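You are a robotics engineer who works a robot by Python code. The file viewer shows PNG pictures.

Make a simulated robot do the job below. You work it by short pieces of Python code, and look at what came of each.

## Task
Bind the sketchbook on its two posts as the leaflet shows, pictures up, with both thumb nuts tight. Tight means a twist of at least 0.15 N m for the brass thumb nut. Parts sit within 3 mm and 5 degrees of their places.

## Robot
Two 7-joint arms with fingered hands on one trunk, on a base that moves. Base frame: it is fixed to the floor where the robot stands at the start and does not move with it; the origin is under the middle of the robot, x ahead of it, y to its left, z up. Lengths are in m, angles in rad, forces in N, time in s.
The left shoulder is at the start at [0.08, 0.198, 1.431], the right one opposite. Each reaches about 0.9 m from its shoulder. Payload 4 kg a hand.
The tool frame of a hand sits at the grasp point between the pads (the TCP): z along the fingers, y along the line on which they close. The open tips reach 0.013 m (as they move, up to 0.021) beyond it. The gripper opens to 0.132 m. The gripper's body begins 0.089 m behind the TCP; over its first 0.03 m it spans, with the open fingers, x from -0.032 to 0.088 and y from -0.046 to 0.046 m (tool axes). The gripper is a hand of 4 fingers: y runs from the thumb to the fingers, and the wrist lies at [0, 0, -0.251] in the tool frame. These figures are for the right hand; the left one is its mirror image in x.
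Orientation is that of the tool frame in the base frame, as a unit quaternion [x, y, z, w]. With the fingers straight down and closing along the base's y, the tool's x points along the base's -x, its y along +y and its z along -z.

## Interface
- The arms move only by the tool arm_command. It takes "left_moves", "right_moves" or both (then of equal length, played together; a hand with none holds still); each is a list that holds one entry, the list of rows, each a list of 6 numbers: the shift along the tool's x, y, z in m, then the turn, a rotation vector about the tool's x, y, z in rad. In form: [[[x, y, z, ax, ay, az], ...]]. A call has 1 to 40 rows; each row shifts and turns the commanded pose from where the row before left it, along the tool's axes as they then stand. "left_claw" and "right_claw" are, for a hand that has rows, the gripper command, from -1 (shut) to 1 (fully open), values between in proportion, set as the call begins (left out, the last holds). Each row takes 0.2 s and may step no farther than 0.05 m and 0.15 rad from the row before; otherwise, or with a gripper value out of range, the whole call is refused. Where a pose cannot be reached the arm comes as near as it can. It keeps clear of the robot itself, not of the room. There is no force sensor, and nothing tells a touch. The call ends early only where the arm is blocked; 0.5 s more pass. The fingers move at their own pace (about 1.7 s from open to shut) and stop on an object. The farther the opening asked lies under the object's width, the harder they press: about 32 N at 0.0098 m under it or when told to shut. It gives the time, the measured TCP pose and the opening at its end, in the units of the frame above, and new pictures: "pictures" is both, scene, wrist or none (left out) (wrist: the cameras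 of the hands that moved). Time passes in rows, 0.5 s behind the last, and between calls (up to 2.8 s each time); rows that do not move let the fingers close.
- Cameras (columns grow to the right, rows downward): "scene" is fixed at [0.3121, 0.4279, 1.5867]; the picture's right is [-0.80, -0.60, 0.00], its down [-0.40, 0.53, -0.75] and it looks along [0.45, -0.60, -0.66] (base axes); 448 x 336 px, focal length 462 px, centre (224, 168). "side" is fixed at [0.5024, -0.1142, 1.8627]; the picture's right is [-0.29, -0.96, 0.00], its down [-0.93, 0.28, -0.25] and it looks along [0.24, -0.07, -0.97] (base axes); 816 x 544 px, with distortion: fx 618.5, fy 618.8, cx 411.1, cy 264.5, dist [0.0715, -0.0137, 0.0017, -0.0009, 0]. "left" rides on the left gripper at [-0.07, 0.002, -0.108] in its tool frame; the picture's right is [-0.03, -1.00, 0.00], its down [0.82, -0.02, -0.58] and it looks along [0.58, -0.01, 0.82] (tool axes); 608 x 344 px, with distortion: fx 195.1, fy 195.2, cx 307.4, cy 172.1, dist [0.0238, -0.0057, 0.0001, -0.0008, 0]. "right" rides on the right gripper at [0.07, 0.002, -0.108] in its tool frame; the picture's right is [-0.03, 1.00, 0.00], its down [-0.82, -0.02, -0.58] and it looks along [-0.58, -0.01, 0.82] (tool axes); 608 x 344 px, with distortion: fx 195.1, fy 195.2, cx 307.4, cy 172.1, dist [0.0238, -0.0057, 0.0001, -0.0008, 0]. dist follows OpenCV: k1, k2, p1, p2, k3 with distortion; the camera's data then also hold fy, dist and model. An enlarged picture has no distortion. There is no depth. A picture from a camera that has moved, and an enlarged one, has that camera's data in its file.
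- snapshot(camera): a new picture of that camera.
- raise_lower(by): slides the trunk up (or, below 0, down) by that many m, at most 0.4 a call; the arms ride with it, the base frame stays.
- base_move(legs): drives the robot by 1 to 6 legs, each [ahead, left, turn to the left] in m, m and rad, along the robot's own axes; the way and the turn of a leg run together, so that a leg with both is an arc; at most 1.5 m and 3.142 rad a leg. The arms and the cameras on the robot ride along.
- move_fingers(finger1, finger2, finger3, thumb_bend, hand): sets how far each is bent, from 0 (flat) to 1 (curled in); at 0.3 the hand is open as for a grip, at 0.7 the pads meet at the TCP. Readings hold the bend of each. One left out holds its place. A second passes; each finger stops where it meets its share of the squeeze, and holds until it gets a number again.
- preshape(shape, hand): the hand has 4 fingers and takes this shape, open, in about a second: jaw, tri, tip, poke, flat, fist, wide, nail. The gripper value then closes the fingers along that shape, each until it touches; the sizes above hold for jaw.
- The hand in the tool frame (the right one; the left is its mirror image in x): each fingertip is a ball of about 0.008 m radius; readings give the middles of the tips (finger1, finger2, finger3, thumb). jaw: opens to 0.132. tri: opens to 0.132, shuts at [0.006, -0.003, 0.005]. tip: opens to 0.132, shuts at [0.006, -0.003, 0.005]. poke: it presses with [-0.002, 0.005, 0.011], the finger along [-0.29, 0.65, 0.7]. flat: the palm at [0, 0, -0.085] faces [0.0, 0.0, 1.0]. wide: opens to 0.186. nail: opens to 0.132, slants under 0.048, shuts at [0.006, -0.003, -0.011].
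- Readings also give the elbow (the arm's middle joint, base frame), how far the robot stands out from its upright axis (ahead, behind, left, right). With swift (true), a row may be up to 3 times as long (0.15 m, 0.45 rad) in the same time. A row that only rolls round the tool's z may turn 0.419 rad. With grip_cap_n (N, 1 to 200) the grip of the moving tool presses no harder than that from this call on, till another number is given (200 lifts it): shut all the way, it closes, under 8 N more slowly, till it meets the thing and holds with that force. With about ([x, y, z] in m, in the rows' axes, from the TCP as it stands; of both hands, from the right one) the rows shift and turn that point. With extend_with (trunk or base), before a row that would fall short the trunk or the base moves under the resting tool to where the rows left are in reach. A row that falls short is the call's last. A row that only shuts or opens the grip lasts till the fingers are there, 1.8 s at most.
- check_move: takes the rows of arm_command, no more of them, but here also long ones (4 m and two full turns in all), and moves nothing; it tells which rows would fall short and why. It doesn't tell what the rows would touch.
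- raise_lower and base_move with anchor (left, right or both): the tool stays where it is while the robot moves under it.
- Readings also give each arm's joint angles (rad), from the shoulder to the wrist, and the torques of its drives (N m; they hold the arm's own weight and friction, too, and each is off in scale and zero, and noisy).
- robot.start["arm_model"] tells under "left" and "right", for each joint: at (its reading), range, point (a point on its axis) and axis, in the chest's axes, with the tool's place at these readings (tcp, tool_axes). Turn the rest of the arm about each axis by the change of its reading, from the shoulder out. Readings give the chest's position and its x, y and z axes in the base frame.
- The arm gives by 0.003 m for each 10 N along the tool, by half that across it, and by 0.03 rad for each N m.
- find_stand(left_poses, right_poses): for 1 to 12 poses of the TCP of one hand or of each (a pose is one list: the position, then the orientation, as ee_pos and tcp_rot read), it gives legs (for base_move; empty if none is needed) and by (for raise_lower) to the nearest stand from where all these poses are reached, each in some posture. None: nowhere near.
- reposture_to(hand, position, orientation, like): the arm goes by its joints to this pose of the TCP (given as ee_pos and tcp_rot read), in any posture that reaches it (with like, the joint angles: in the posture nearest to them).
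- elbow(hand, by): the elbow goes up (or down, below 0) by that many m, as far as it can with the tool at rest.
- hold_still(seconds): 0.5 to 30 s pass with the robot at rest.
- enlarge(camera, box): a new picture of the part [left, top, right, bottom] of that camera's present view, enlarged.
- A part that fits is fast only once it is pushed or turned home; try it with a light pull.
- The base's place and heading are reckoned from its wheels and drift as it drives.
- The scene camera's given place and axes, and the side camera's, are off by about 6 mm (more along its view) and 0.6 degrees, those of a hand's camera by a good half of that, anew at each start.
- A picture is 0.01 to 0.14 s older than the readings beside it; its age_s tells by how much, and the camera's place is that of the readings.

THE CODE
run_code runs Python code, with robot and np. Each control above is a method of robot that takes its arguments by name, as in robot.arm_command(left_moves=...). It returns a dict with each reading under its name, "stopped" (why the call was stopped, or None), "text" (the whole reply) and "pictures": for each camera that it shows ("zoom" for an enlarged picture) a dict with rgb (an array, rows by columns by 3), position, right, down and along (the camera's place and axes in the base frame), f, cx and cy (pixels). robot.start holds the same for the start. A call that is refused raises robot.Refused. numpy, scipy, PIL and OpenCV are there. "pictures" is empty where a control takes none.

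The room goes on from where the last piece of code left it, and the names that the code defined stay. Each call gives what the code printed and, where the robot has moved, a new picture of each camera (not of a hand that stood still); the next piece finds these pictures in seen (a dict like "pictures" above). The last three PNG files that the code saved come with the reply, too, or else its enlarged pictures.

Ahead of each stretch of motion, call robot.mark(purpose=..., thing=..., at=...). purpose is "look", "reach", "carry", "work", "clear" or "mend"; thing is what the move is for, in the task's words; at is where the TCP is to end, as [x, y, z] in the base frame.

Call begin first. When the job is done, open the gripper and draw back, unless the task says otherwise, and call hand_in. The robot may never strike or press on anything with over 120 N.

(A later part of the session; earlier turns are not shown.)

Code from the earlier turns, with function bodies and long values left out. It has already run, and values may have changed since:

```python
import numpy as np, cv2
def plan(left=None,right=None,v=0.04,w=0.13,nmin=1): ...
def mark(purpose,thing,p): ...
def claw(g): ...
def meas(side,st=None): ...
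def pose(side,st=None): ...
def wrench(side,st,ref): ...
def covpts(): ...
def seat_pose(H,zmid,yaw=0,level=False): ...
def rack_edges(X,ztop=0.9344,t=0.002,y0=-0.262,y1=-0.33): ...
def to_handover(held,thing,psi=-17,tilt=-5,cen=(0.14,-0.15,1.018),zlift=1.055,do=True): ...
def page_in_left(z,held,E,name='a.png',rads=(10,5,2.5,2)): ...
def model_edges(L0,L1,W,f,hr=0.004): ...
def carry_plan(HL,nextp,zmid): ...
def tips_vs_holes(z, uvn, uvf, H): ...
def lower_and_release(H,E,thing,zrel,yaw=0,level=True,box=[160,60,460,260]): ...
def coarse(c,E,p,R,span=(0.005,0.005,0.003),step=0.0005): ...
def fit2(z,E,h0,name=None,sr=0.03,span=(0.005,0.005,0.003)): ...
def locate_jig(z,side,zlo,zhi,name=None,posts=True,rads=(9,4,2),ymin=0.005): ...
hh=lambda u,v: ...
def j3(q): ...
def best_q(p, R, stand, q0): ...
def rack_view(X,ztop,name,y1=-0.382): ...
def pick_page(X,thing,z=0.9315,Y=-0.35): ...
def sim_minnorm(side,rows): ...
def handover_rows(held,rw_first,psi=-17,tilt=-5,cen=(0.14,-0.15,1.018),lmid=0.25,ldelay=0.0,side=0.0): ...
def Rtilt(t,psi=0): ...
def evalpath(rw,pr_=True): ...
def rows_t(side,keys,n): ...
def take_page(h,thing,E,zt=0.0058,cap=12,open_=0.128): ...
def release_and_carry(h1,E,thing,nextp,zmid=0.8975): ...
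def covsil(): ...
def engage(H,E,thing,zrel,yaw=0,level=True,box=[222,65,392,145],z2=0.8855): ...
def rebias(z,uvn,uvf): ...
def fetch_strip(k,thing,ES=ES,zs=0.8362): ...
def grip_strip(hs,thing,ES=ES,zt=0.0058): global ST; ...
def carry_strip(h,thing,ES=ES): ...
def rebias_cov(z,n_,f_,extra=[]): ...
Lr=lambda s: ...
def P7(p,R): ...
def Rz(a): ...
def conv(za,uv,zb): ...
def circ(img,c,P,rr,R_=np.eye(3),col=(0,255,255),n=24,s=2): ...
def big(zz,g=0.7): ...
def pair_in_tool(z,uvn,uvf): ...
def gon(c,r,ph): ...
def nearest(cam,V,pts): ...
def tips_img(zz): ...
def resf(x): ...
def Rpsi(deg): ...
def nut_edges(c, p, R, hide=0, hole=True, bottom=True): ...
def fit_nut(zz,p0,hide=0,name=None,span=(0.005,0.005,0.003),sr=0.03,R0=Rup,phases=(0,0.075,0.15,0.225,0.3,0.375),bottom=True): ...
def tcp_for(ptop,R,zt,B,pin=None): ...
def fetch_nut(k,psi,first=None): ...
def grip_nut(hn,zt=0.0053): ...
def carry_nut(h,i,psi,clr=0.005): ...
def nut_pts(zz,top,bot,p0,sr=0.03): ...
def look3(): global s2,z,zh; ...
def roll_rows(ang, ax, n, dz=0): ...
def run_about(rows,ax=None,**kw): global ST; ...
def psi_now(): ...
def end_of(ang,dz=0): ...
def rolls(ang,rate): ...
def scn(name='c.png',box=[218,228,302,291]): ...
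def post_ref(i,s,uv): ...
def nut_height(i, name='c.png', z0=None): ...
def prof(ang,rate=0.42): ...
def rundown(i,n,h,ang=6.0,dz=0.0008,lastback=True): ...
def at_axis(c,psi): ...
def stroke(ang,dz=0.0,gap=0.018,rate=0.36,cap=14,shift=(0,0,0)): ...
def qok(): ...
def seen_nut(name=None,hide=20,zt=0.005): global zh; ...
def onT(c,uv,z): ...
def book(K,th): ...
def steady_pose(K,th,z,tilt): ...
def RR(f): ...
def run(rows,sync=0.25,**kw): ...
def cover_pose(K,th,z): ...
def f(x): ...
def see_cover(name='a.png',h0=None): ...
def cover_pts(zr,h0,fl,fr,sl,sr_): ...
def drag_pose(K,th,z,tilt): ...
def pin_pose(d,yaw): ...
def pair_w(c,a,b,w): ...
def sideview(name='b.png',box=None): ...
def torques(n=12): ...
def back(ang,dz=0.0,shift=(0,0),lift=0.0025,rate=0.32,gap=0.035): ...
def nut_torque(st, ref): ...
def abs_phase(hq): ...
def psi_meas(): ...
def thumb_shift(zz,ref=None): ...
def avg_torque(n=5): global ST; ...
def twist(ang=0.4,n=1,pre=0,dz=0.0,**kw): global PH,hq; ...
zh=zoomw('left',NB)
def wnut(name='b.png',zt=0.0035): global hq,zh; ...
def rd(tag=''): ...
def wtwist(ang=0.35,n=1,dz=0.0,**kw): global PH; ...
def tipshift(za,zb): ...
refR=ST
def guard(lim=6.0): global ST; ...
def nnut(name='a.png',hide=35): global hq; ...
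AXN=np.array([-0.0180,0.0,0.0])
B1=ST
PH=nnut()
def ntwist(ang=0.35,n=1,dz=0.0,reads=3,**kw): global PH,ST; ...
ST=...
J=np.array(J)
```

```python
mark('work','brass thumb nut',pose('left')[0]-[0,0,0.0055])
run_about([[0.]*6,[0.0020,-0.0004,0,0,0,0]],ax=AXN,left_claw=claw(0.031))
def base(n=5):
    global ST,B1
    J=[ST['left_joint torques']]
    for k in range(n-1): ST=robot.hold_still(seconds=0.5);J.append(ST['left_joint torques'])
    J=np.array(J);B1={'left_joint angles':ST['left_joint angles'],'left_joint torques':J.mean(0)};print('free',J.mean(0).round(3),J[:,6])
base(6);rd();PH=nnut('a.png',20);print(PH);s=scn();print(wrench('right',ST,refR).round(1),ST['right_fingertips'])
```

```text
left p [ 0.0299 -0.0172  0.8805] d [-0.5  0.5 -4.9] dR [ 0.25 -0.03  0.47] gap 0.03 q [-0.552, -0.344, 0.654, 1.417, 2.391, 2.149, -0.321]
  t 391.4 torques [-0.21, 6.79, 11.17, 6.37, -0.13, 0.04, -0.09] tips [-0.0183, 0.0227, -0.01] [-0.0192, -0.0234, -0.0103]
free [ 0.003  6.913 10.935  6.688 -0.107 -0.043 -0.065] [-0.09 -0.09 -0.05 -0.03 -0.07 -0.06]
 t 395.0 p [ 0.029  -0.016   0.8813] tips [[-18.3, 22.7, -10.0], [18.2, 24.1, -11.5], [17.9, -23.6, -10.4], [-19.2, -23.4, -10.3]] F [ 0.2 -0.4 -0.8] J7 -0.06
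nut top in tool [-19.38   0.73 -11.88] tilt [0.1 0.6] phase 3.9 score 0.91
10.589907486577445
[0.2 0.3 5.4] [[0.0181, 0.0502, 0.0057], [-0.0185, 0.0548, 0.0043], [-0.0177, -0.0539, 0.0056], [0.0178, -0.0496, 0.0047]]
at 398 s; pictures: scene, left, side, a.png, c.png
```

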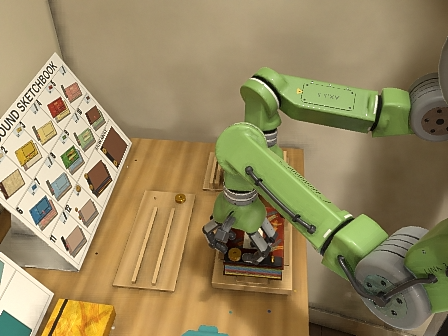

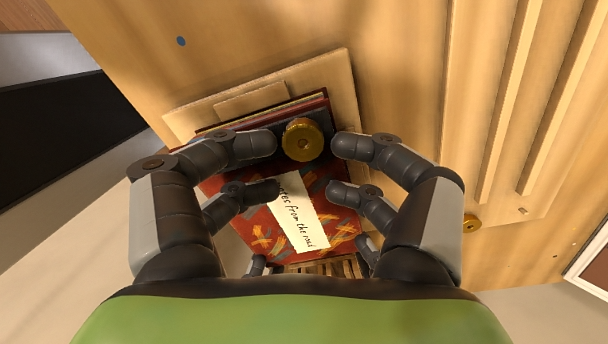

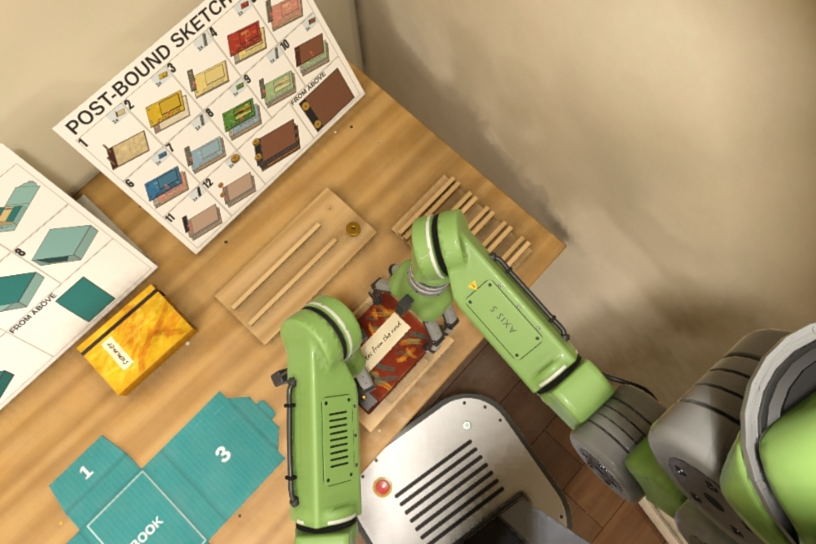

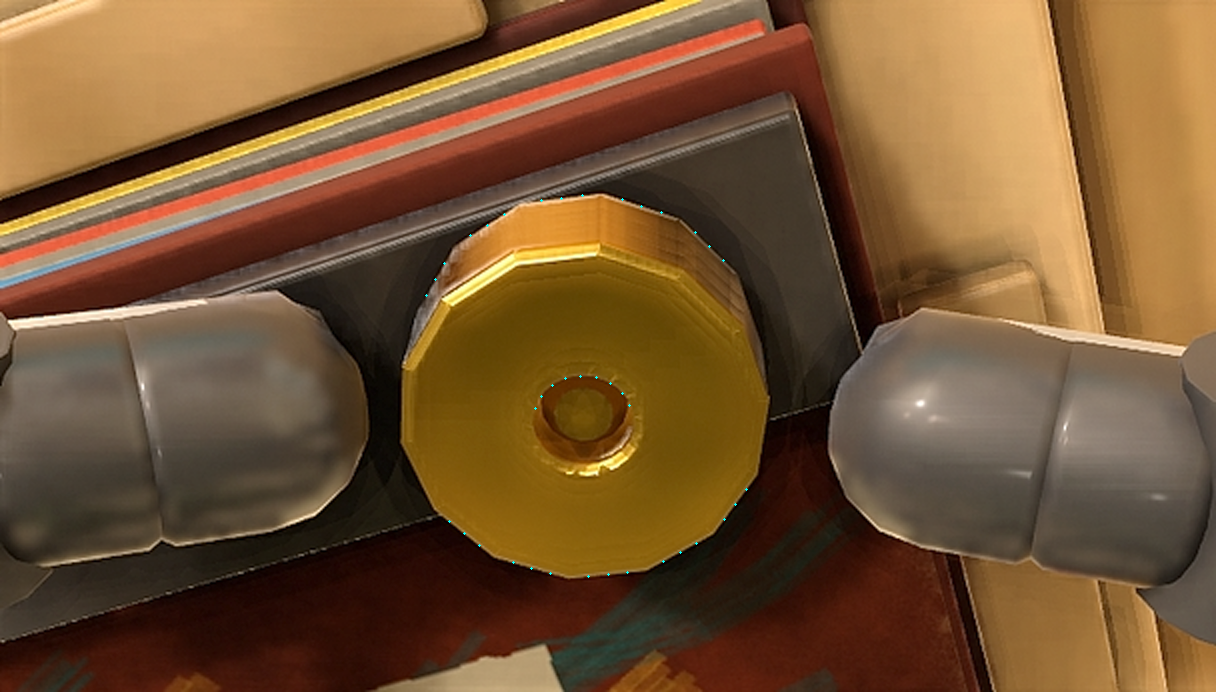

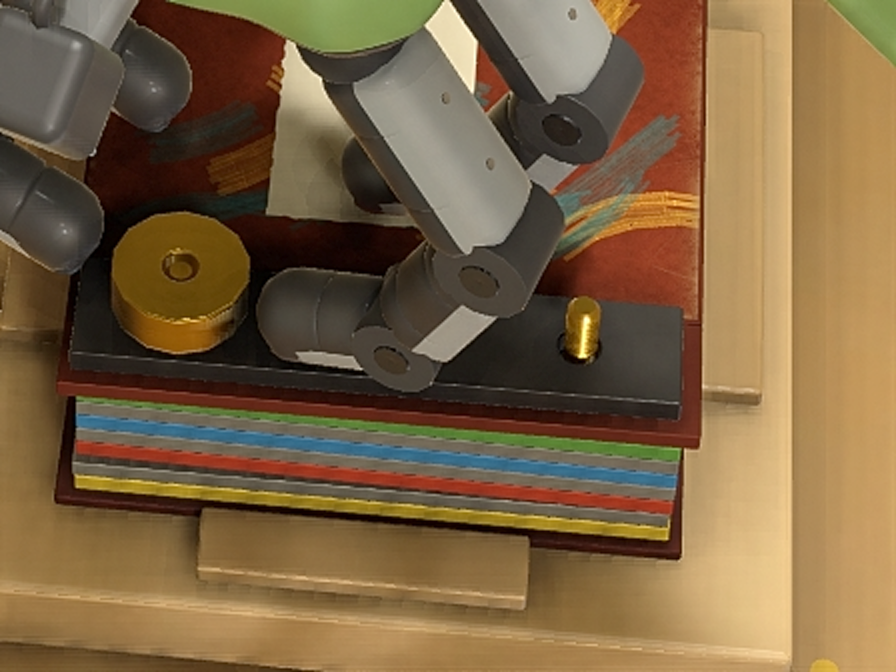

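```python
pl,Rl=pose('left');pr,Rr=pose('right')
mark('work','brass thumb nut',pl-[0,0,0.0055])
run(plan(left=[(pl+Rl@np.array([-0.0009,0.0008,0.0007]),Rl)],right=[(pr-[0,0,0.0025],Rr)]),sync=0);print(wrench('right',ST,refR).round(1))
run_about([[0.]*6],ax=AXN,left_claw=claw(0.012));rd()
for k in range(4):
    if not guard(): break
    ST=robot.hold_still(seconds=0.5);rd()
guard();PH=nnut();print(PH);sideview('b.png')
```

```text
left p [ 0.0292 -0.0156  0.8809] d [-0.7  1.1 -3.8] dR [ 0.25 -0.03  0.47] gap 0.03 q [-0.552, -0.346, 0.653, 1.417, 2.393, 2.147, -0.321]
right p [ 0.0001 -0.141   0.8803] d [ 2.4 -0.8  4.3] dR [ 0.15  0.01 -0.28] gap 0.0887 q [-0.113, -0.564, 0.848, 1.367, 2.691, 2.063, -0.78]
[1.9 0.7 7. ]
left p [ 0.0284 -0.0187  0.8825] d [-1.5 -2.  -2.2] dR [0.36 0.01 0.63] gap 0.0156 q [-0.553, -0.342, 0.654, 1.417, 2.391, 2.152, -0.316]
  t 401.2 torques [1.64, 4.12, 6.72, 4.24, -1.48, -0.83, -0.33] tips [-0.0179, 0.016, -0.0122] [-0.019, -0.0169, -0.0125]
 t 401.2 p [ 0.0284 -0.0187  0.8825] tips [[-17.9, 16.0, -12.2], [17.6, 9.0, -14.1], [18.0, -8.0, -13.7], [-19.0, -16.9, -12.5]] F [-4.  -3.1 10.1] J7 -0.33
 t 401.9 p [ 0.0314 -0.0184  0.8862] tips [[-18.2, 11.9, -12.6], [18.6, 12.9, -11.5], [17.5, -12.6, -11.1], [-19.5, -12.9, -13.5]] F [ 1.1  2.5 17.5] J7 -0.13
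LET GO t 401.9 p [ 0.0314 -0.0184  0.8862] tips [[-18.2, 11.9, -12.6], [18.6, 12.9, -11.5], [17.5, -12.6, -11.1], [-19.5, -12.9, -13.5]] F [ 1.1  2.5 17.5] J7 -0.13
left p [ 0.0298 -0.0184  0.8796] d [-0.2 -1.8 -5.1] dR [ 0.15 -0.07  0.22] gap 0.0333 q [-0.548, -0.347, 0.651, 1.421, 2.4, 2.138, -0.325]
  t 403.0 torques [0.61, 6.21, 10.69, 6.83, -0.04, -0.09, -0.06] tips [-0.0182, 0.026, -0.0105] [-0.0188, -0.0244, -0.0115]
nut top in tool [-18.44   0.89 -12.71] tilt [-0.   0.5] phase 3.3 score 0.92
10.329042481276396
at 406 s; pictures: scene, left, side, a.png, b.png
```

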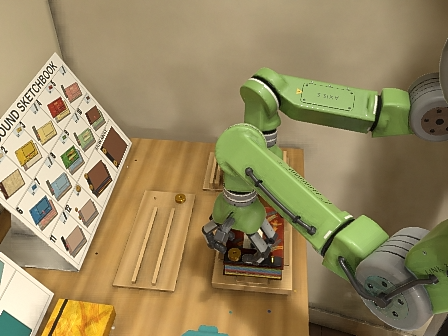

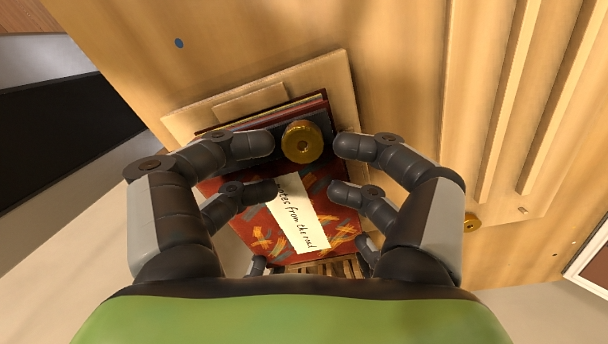

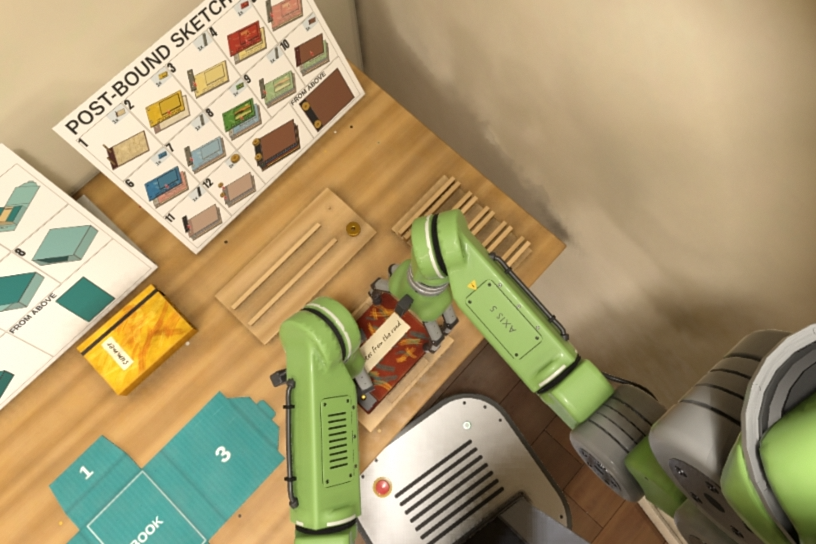

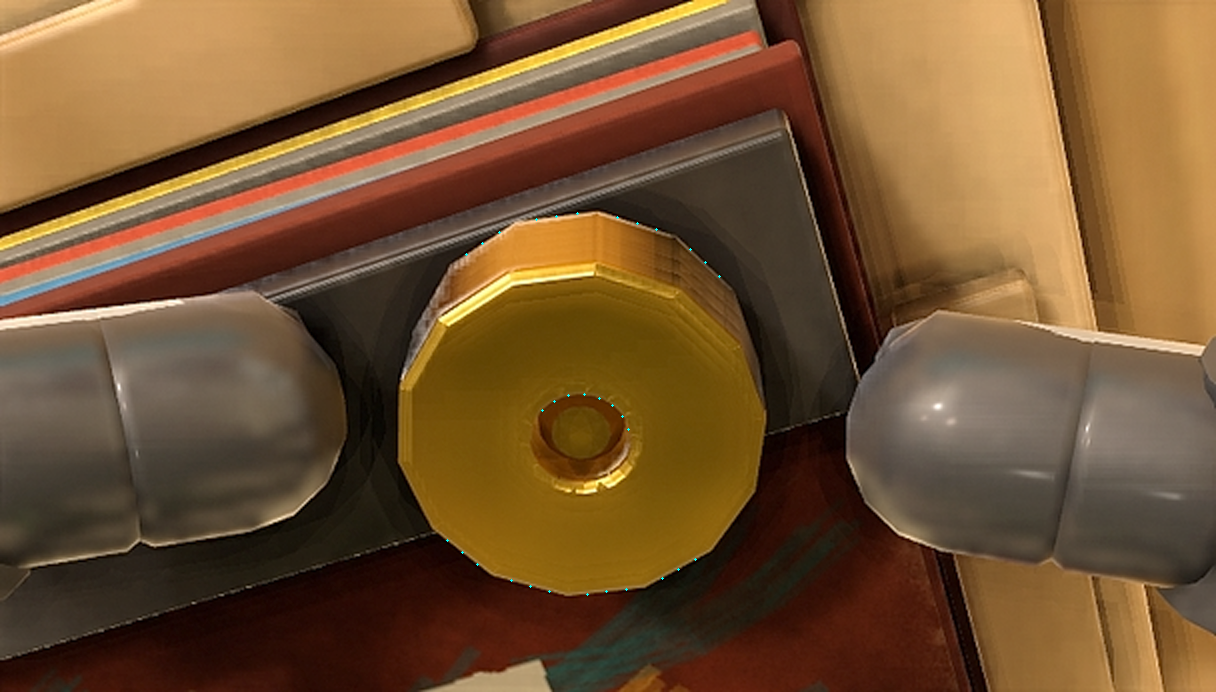

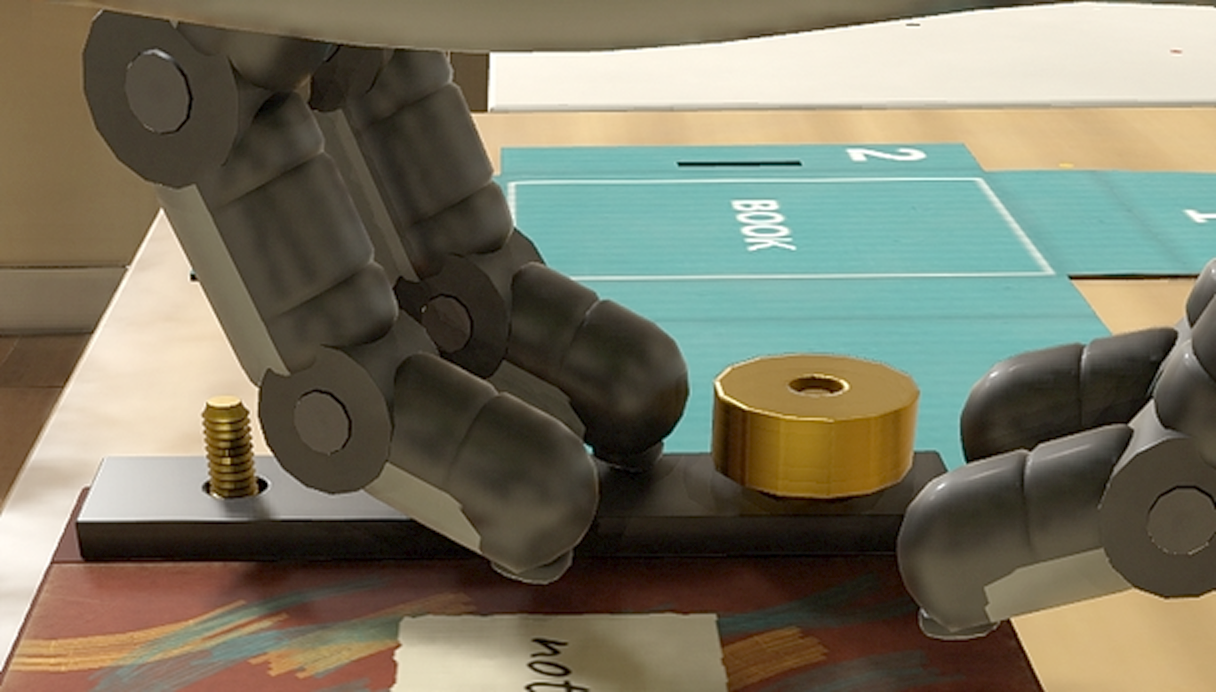

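```python
mark('work','brass thumb nut',pose('left')[0]+[0,0,0.011])
run_about([[0,0.0003,-0.008,0,0,0],[0,0.0003,-0.0085,0,0,0]],ax=AXN)
ST=robot.move_fingers(finger1=0.595,finger2=0.58,finger3=0.58,thumb_bend=0.595,hand='left');rd();print(ST['left_bend'],ST['left_shape'])
ST=robot.hold_still(seconds=0.5);rd();print(ST['left_bend'])
hq=seen_nut('a.png',zt=0.0035);PH=abs_phase(hq);print(PH);sideview('b.png')
```

```text
left p [ 0.0286 -0.0166  0.8964] d [-0.7 -0.2 -4.8] dR [-0.03 -0.25  0.22] gap 0.0336 q [-0.548, -0.368, 0.695, 1.442, 2.361, 2.201, -0.363]
  t 407.3 torques [0.53, 7.41, 11.33, 6.72, -0.19, 0.03, -0.08] tips [-0.0175, 0.0252, -0.0106] [-0.0188, -0.0244, -0.0115]
 t 408.8 p [ 0.0289 -0.0166  0.8966] tips [[-18.3, 20.8, 2.0], [17.9, 25.3, 3.4], [17.5, -24.5, 3.9], [-19.6, -15.8, -2.7]] F [-0.7  0.   1.6] J7 -0.02
[0.63, 0.6, 0.6, 0.58] fingers
 t 409.5 p [ 0.0287 -0.0167  0.8964] tips [[-17.9, 26.2, 5.1], [18.3, 28.6, 5.0], [17.0, -29.1, 5.3], [-18.5, -25.7, 4.6]] F [-0.5  1.1  1.8] J7 -0.04
[0.59, 0.57, 0.57, 0.59]
nut top in tool [-18.4    0.11   3.19] tilt [0.1 0.5] phase 3.6 score 0.92
10.58830779314411
at 412 s; pictures: scene, left, side, a.png, b.png
```

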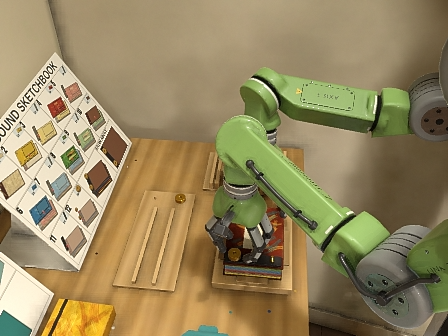

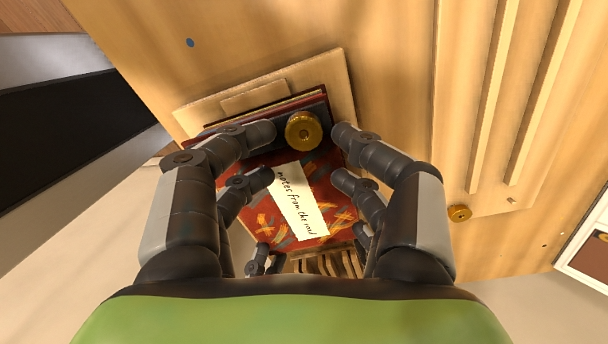

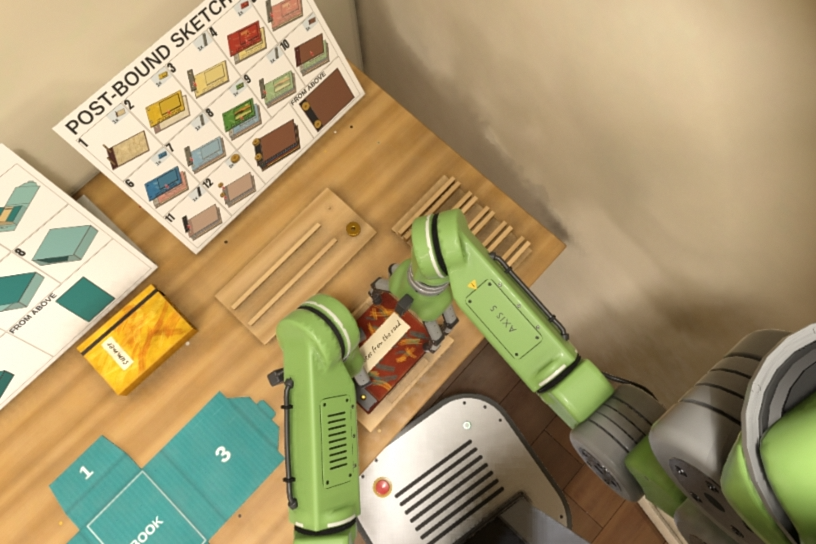

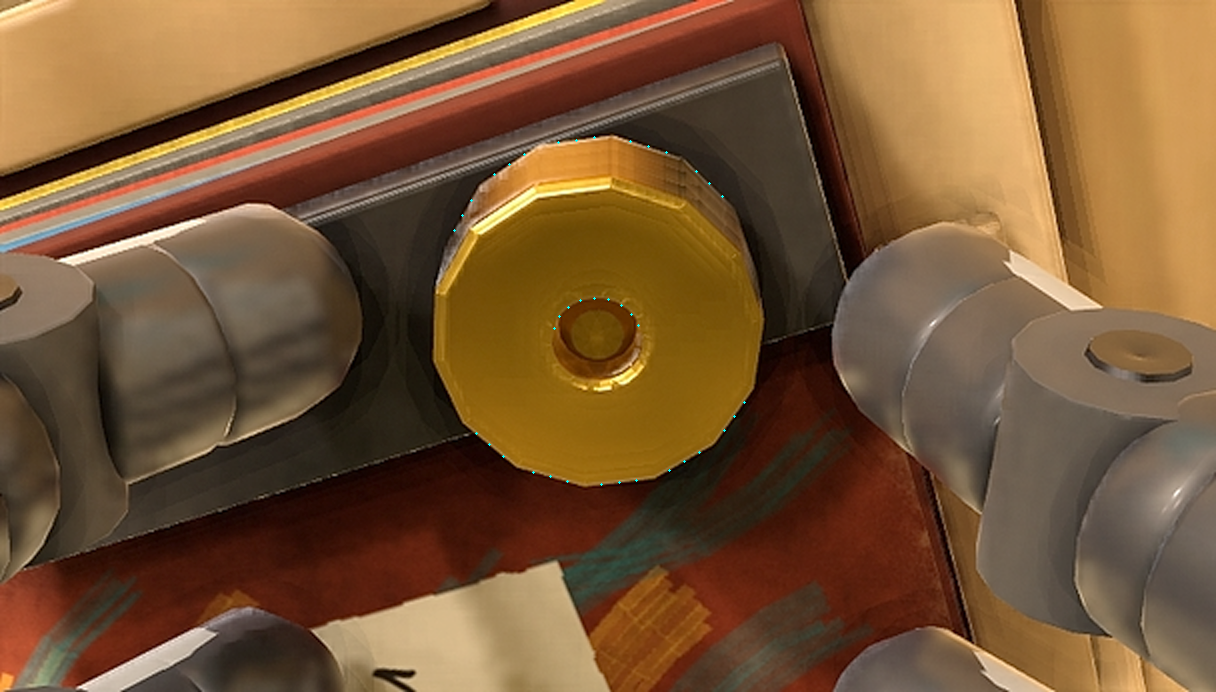

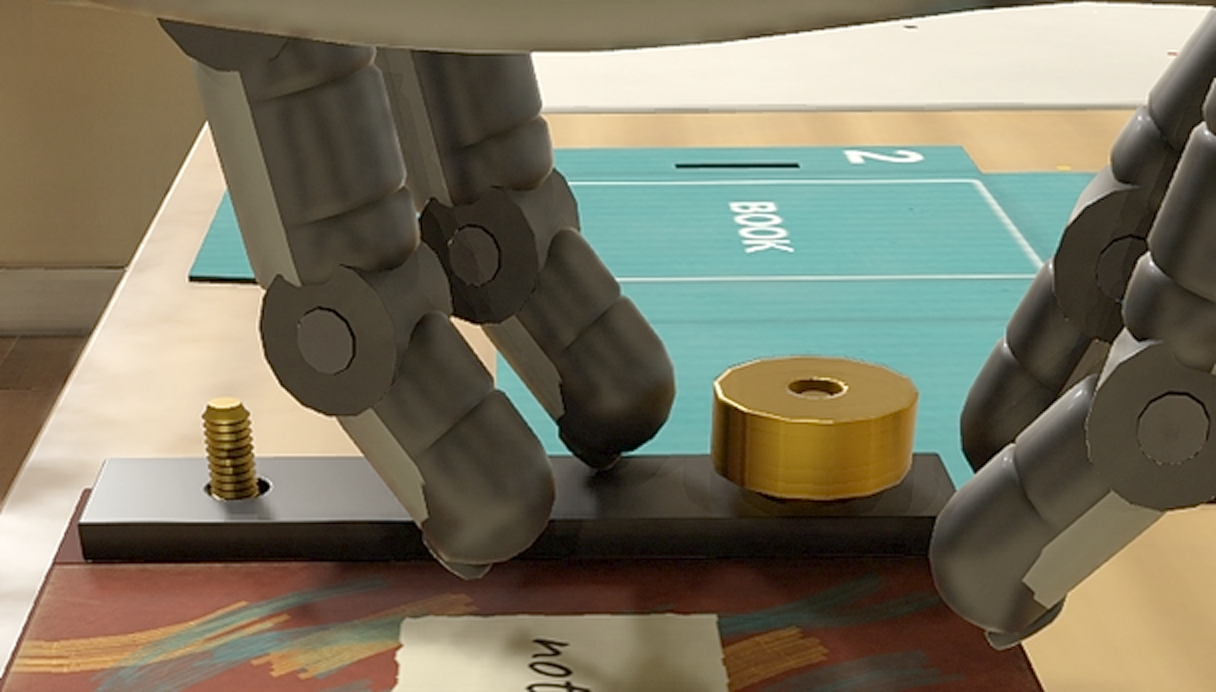

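```python
AX=np.array([-0.0183,0.0002,0.0]);AXN=AX
def opn():
    global ST
    ST=robot.move_fingers(finger1=0.595,thumb_bend=0.595,hand='left')
def guard(lim=6.0):
    f=np.array(ST['left_fingertips']);w=(f[0][1]-f[3][1])/2;F=wrench('left',ST,B1)
    if w<0.0140 or np.linalg.norm(F[:2])>lim+3 or F[2]>12:
        rd('LET GO');opn();return False
    return True
def nnut(name='a.png',hide=35):
    global hq
    hq=seen_nut(name,hide=hide,zt=0.003);return abs_phase(hq)
base(4)
mark('work','brass thumb nut',meas('left')[0])
ST=robot.move_fingers(finger1=0.665,thumb_bend=0.665,hand='left');rd();print(ST['left_bend'])
for k in range(3):
    if not guard(): break
    ST=robot.hold_still(seconds=0.5);rd()
guard();PH=nnut();print(PH);sideview('b.png')
```

```text
free [-0.075  6.632 10.69   6.542 -0.112 -0.01  -0.088] [-0.04 -0.15 -0.07 -0.09]
 t 418.6 p [ 0.0298 -0.0186  0.8969] tips [[-18.6, 17.2, 6.2], [18.3, 28.6, 5.0], [17.0, -29.1, 5.3], [-18.9, -18.4, 6.2]] F [-0.5 -5.   4.9] J7 -0.13
[0.64, 0.57, 0.57, 0.65]
 t 419.3 p [ 0.0289 -0.0181  0.8977] tips [[-18.8, 17.5, 6.2], [18.3, 28.6, 5.0], [17.0, -29.1, 5.3], [-18.9, -18.4, 6.2]] F [-0.1 -2.9  3.9] J7 -0.14
 t 420.1 p [ 0.0289 -0.018   0.8977] tips [[-18.8, 17.5, 6.2], [18.3, 28.6, 5.0], [17.0, -29.1, 5.3], [-18.6, -17.4, 6.1]] F [-0.  -3.2  4.4] J7 -0.14
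 t 420.7 p [ 0.0288 -0.0181  0.8977] tips [[-18.8, 17.5, 6.2], [18.3, 28.6, 5.0], [17.0, -29.1, 5.3], [-18.8, -17.8, 5.6]] F [ 0.2 -2.8  4.4] J7 -0.12
nut top in tool [-19.51   0.17   4.72] tilt [0.  0.7] phase 4.1 score 0.90
11.018520305826485
at 423 s; pictures: scene, left, side, a.png, b.png
```

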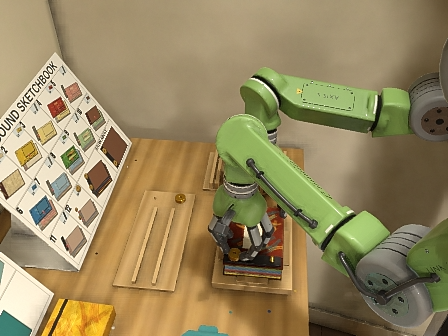

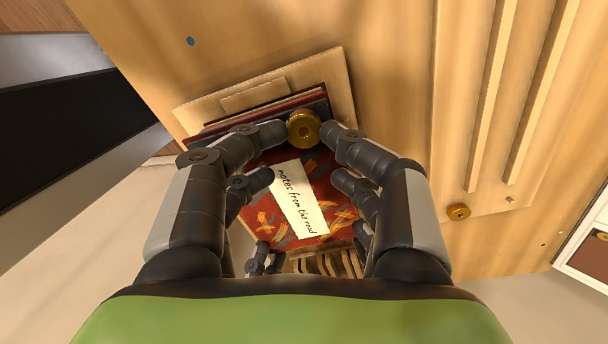

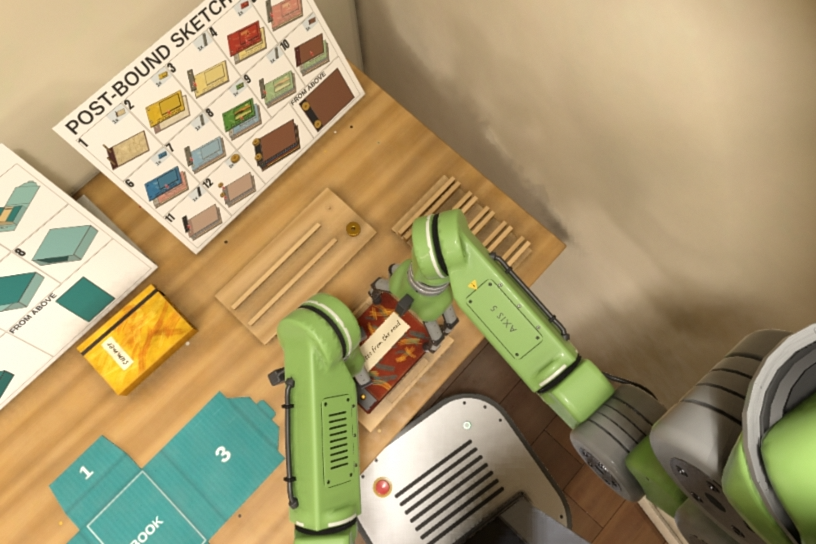

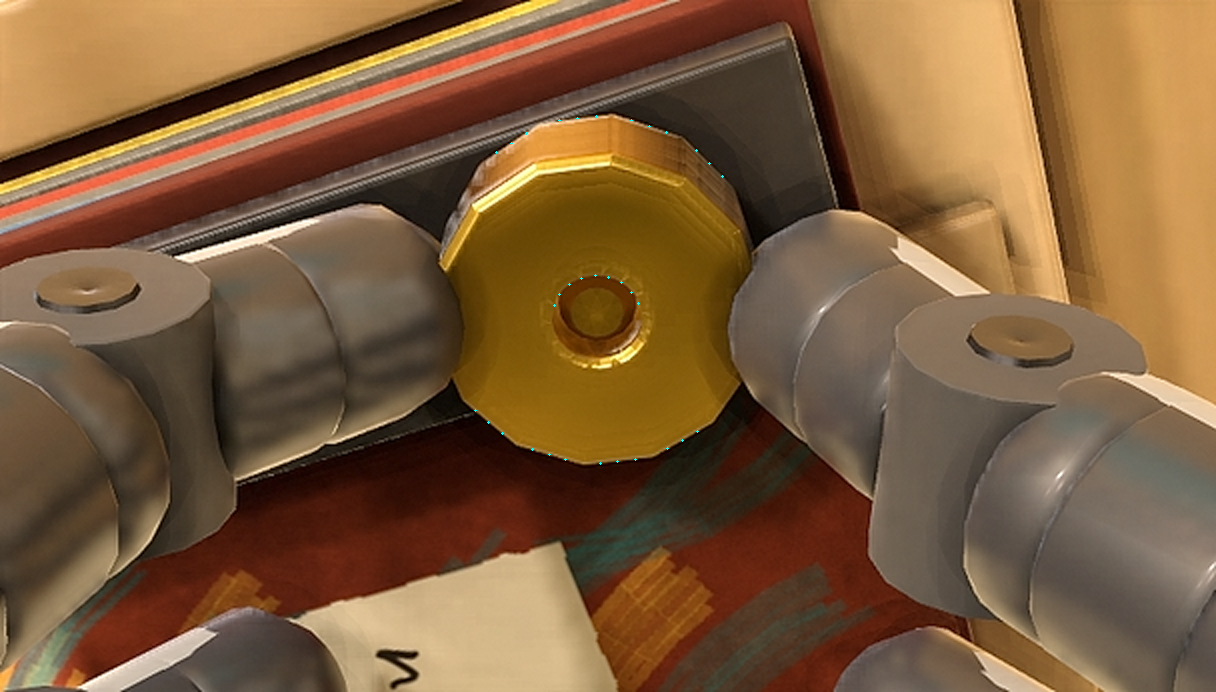

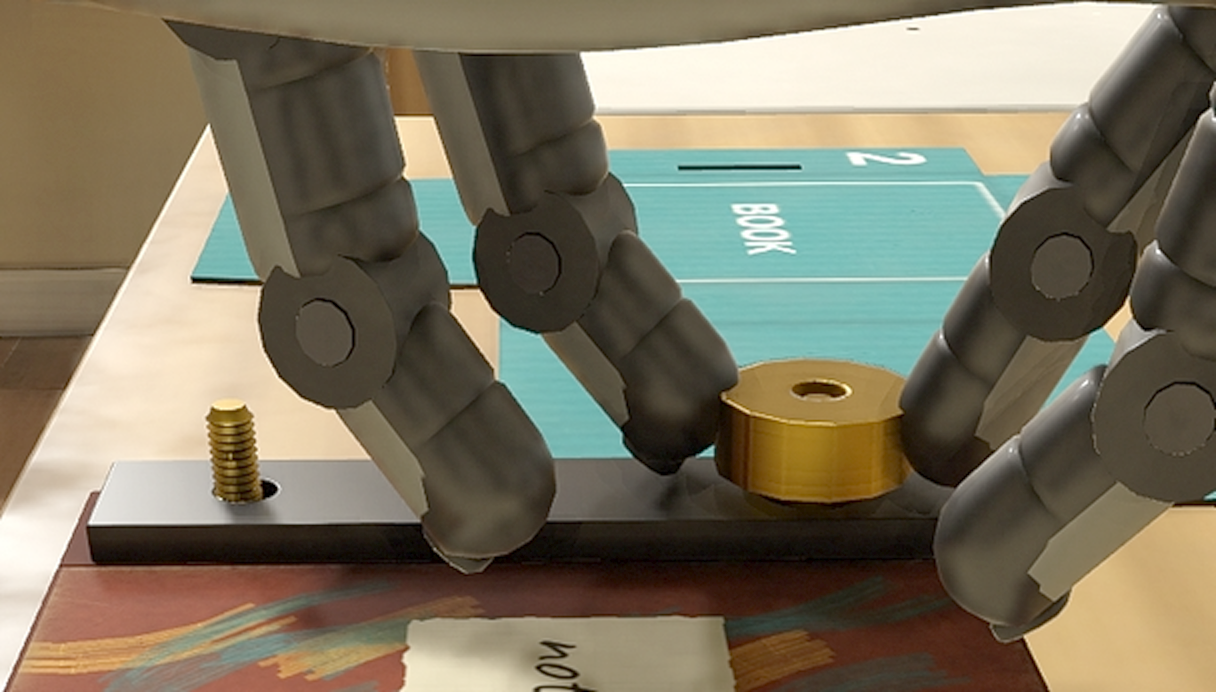

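```python
def ntwist(ang=0.35,n=1,dz=0.0,reads=3,cen=0.8,**kw):
    global PH,ST
    dx=float(np.clip(cen*(hq[0][0]+0.0186),-0.002,0.002))
    mark('work','brass thumb nut',end_of(ang,dz)-[0,0,0.0055])
    rows=[[0,0,dz/n,0,0,ang/n] for k in range(n)];rows[0][0]=dx
    run_about(rows,ax=AXN,swift=True,**kw);J=[ST['left_joint torques']];rd();print('   ',nut_torque(ST,B1))
    for k in range(reads):
        if not guard(): break
        ST=robot.hold_still(seconds=0.5);J.append(ST['left_joint torques'])
    J=np.array(J);rd();print('   J7',J[:,6],'mean',nut_torque({'left_joint angles':ST['left_joint angles'],'left_joint torques':J.mean(0)},B1));guard()
    ph=nnut();print('psi %.0f nut advanced %.1f (mod 25.7) of %.1f'%(psi_now(),(ph-PH+1.5)%(360/14)-1.5,np.degrees(ang)));PH=ph
ntwist(0.35);sideview('b.png')
```

```text
left p [ 0.0225 -0.0116  0.8976] d [-1.6  1.  -3.6] dR [ 0.4  -0.28  0.31] gap 0.0201 q [-0.553, -0.41, 0.744, 1.428, 2.358, 2.197, -0.703]
  t 424.5 torques [-0.54, 4.81, 8.53, 5.11, 0.19, 0.3, -0.02] tips [-0.0188, 0.0175, 0.0062] [-0.0188, -0.0176, 0.0055]
 t 424.5 p [ 0.0225 -0.0116  0.8976] tips [[-18.8, 17.5, 6.2], [18.3, 28.6, 5.0], [17.0, -29.1, 5.3], [-18.8, -17.6, 5.5]] F [1.4 0.5 4.5] J7 -0.02
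    Fx 1.2 Fy 0.6 twist -0.057 (drive 7 alone -0.067)
 t 426.6 p [ 0.0235 -0.0134  0.8971] tips [[-18.8, 17.5, 6.2], [18.3, 28.6, 5.0], [17.0, -29.1, 5.3], [-18.8, -17.6, 5.5]] F [ 0.8 -0.4  2.9] J7 -0.07
   J7 [-0.02 -0.05 -0.06 -0.07] mean Fx 1.2 Fy -0.3 twist -0.043 (drive 7 alone -0.037)
nut top in tool [-17.69   0.96   4.84] tilt [-0.1  0.6] phase 25.5 score 0.86
psi 50 nut advanced 15.5 (mod 25.7) of 20.1
at 429 s; pictures: scene, left, side, a.png, b.png
```

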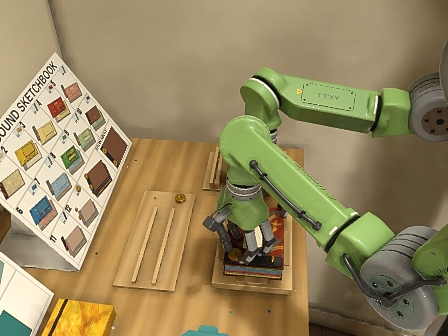

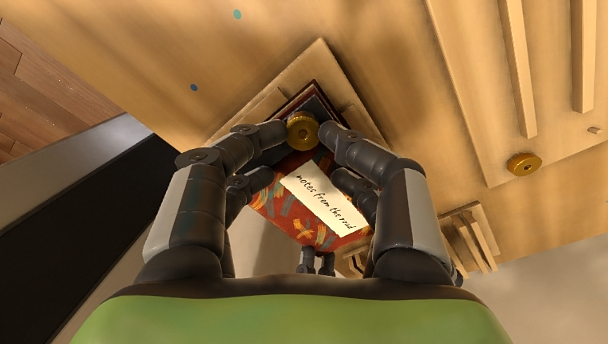

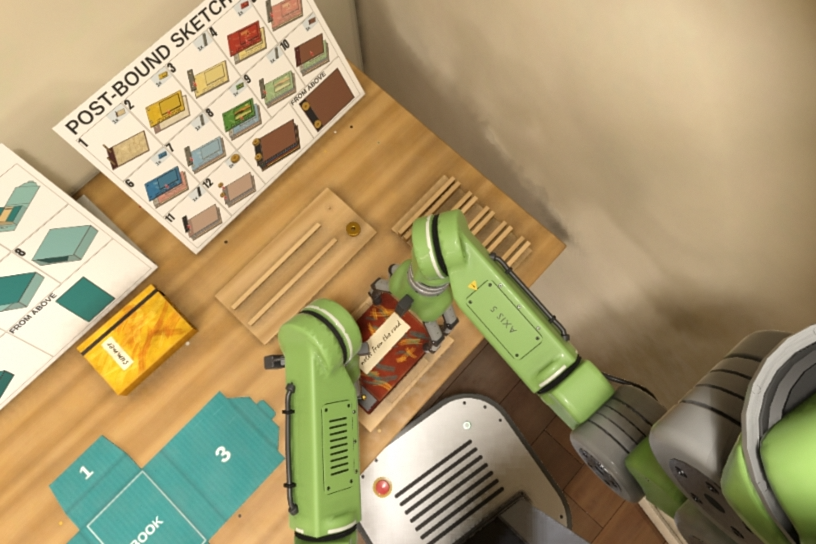

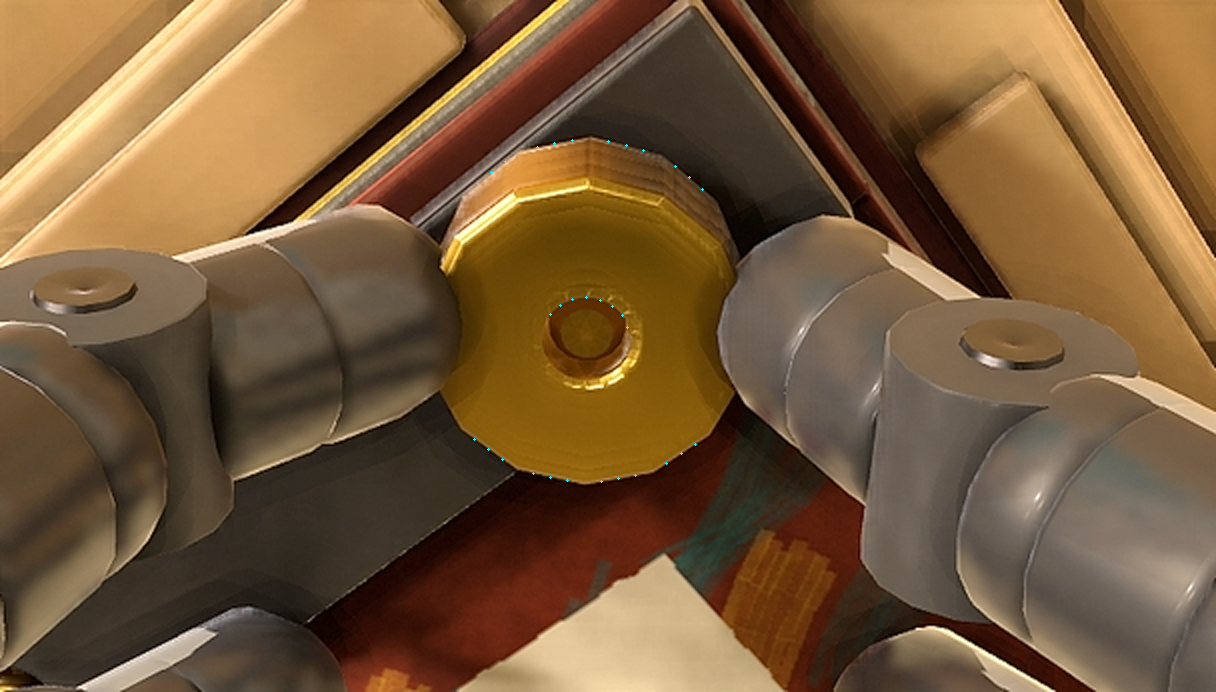

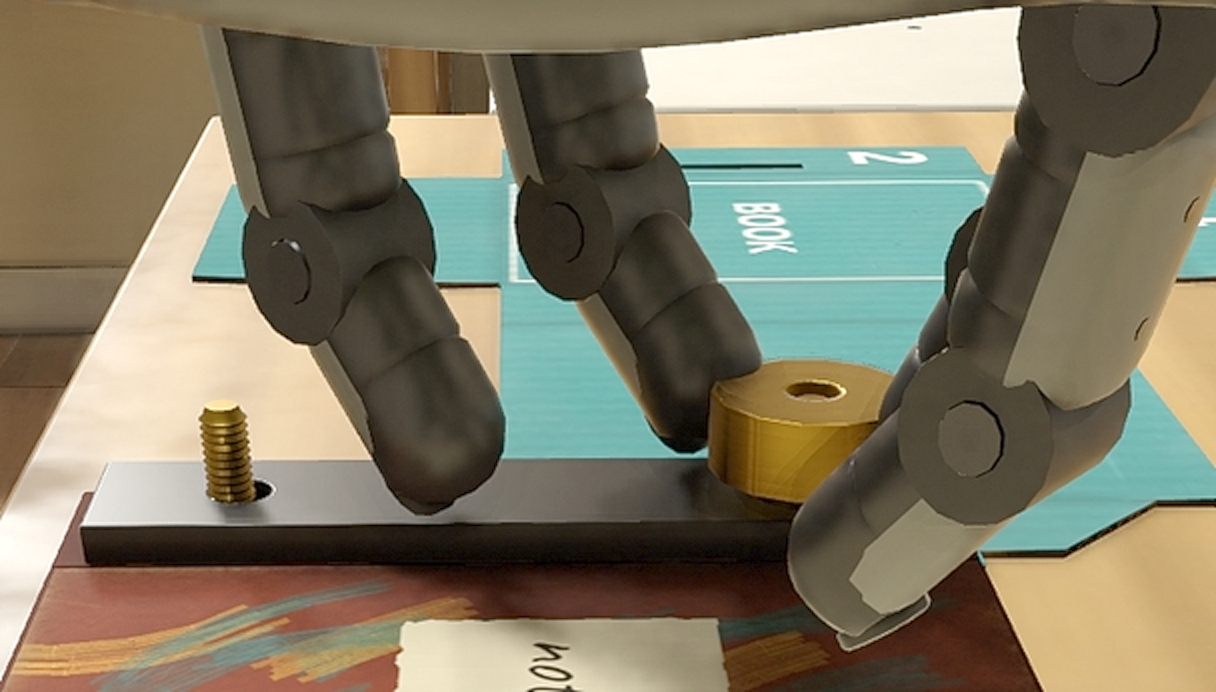

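```python
ntwist(0.40,cen=0.5);sideview('b.png')
```

```text
left p [ 0.019  -0.0075  0.898 ] d [-0.2 -0.2 -3.2] dR [ 0.11 -0.    0.47] gap 0.0201 q [-0.552, -0.459, 0.792, 1.414, 2.374, 2.18, -1.091]
  t 430.5 torques [0.29, 3.82, 8.37, 5.11, -0.44, -0.12, -0.01] tips [-0.0188, 0.0175, 0.0062] [-0.0195, -0.0186, 0.0058]
 t 430.5 p [ 0.019  -0.0075  0.898 ] tips [[-18.8, 17.5, 6.2], [18.3, 28.6, 5.0], [17.0, -29.1, 5.3], [-19.5, -18.6, 5.8]] F [ 1.2 -3.3  2.9] J7 -0.01
    Fx -1.1 Fy 0.6 twist -0.066 (drive 7 alone -0.077)
 t 432.6 p [ 0.0197 -0.0073  0.8979] tips [[-18.2, 17.3, 5.4], [18.3, 28.6, 5.0], [17.0, -29.1, 5.3], [-19.5, -18.6, 5.8]] F [ 0.4 -3.7  2.3] J7 -0.09
   J7 [-0.01 -0.11 -0.09 -0.09] mean Fx -1.4 Fy 0.9 twist 0.004 (drive 7 alone -0.012)
nut top in tool [-19.13  -0.31   4.59] tilt [0.2 0.8] phase 12.3 score 0.90
psi 27 nut advanced 9.6 (mod 25.7) of 22.9
at 435 s; pictures: scene, left, side, a.png, b.png
```

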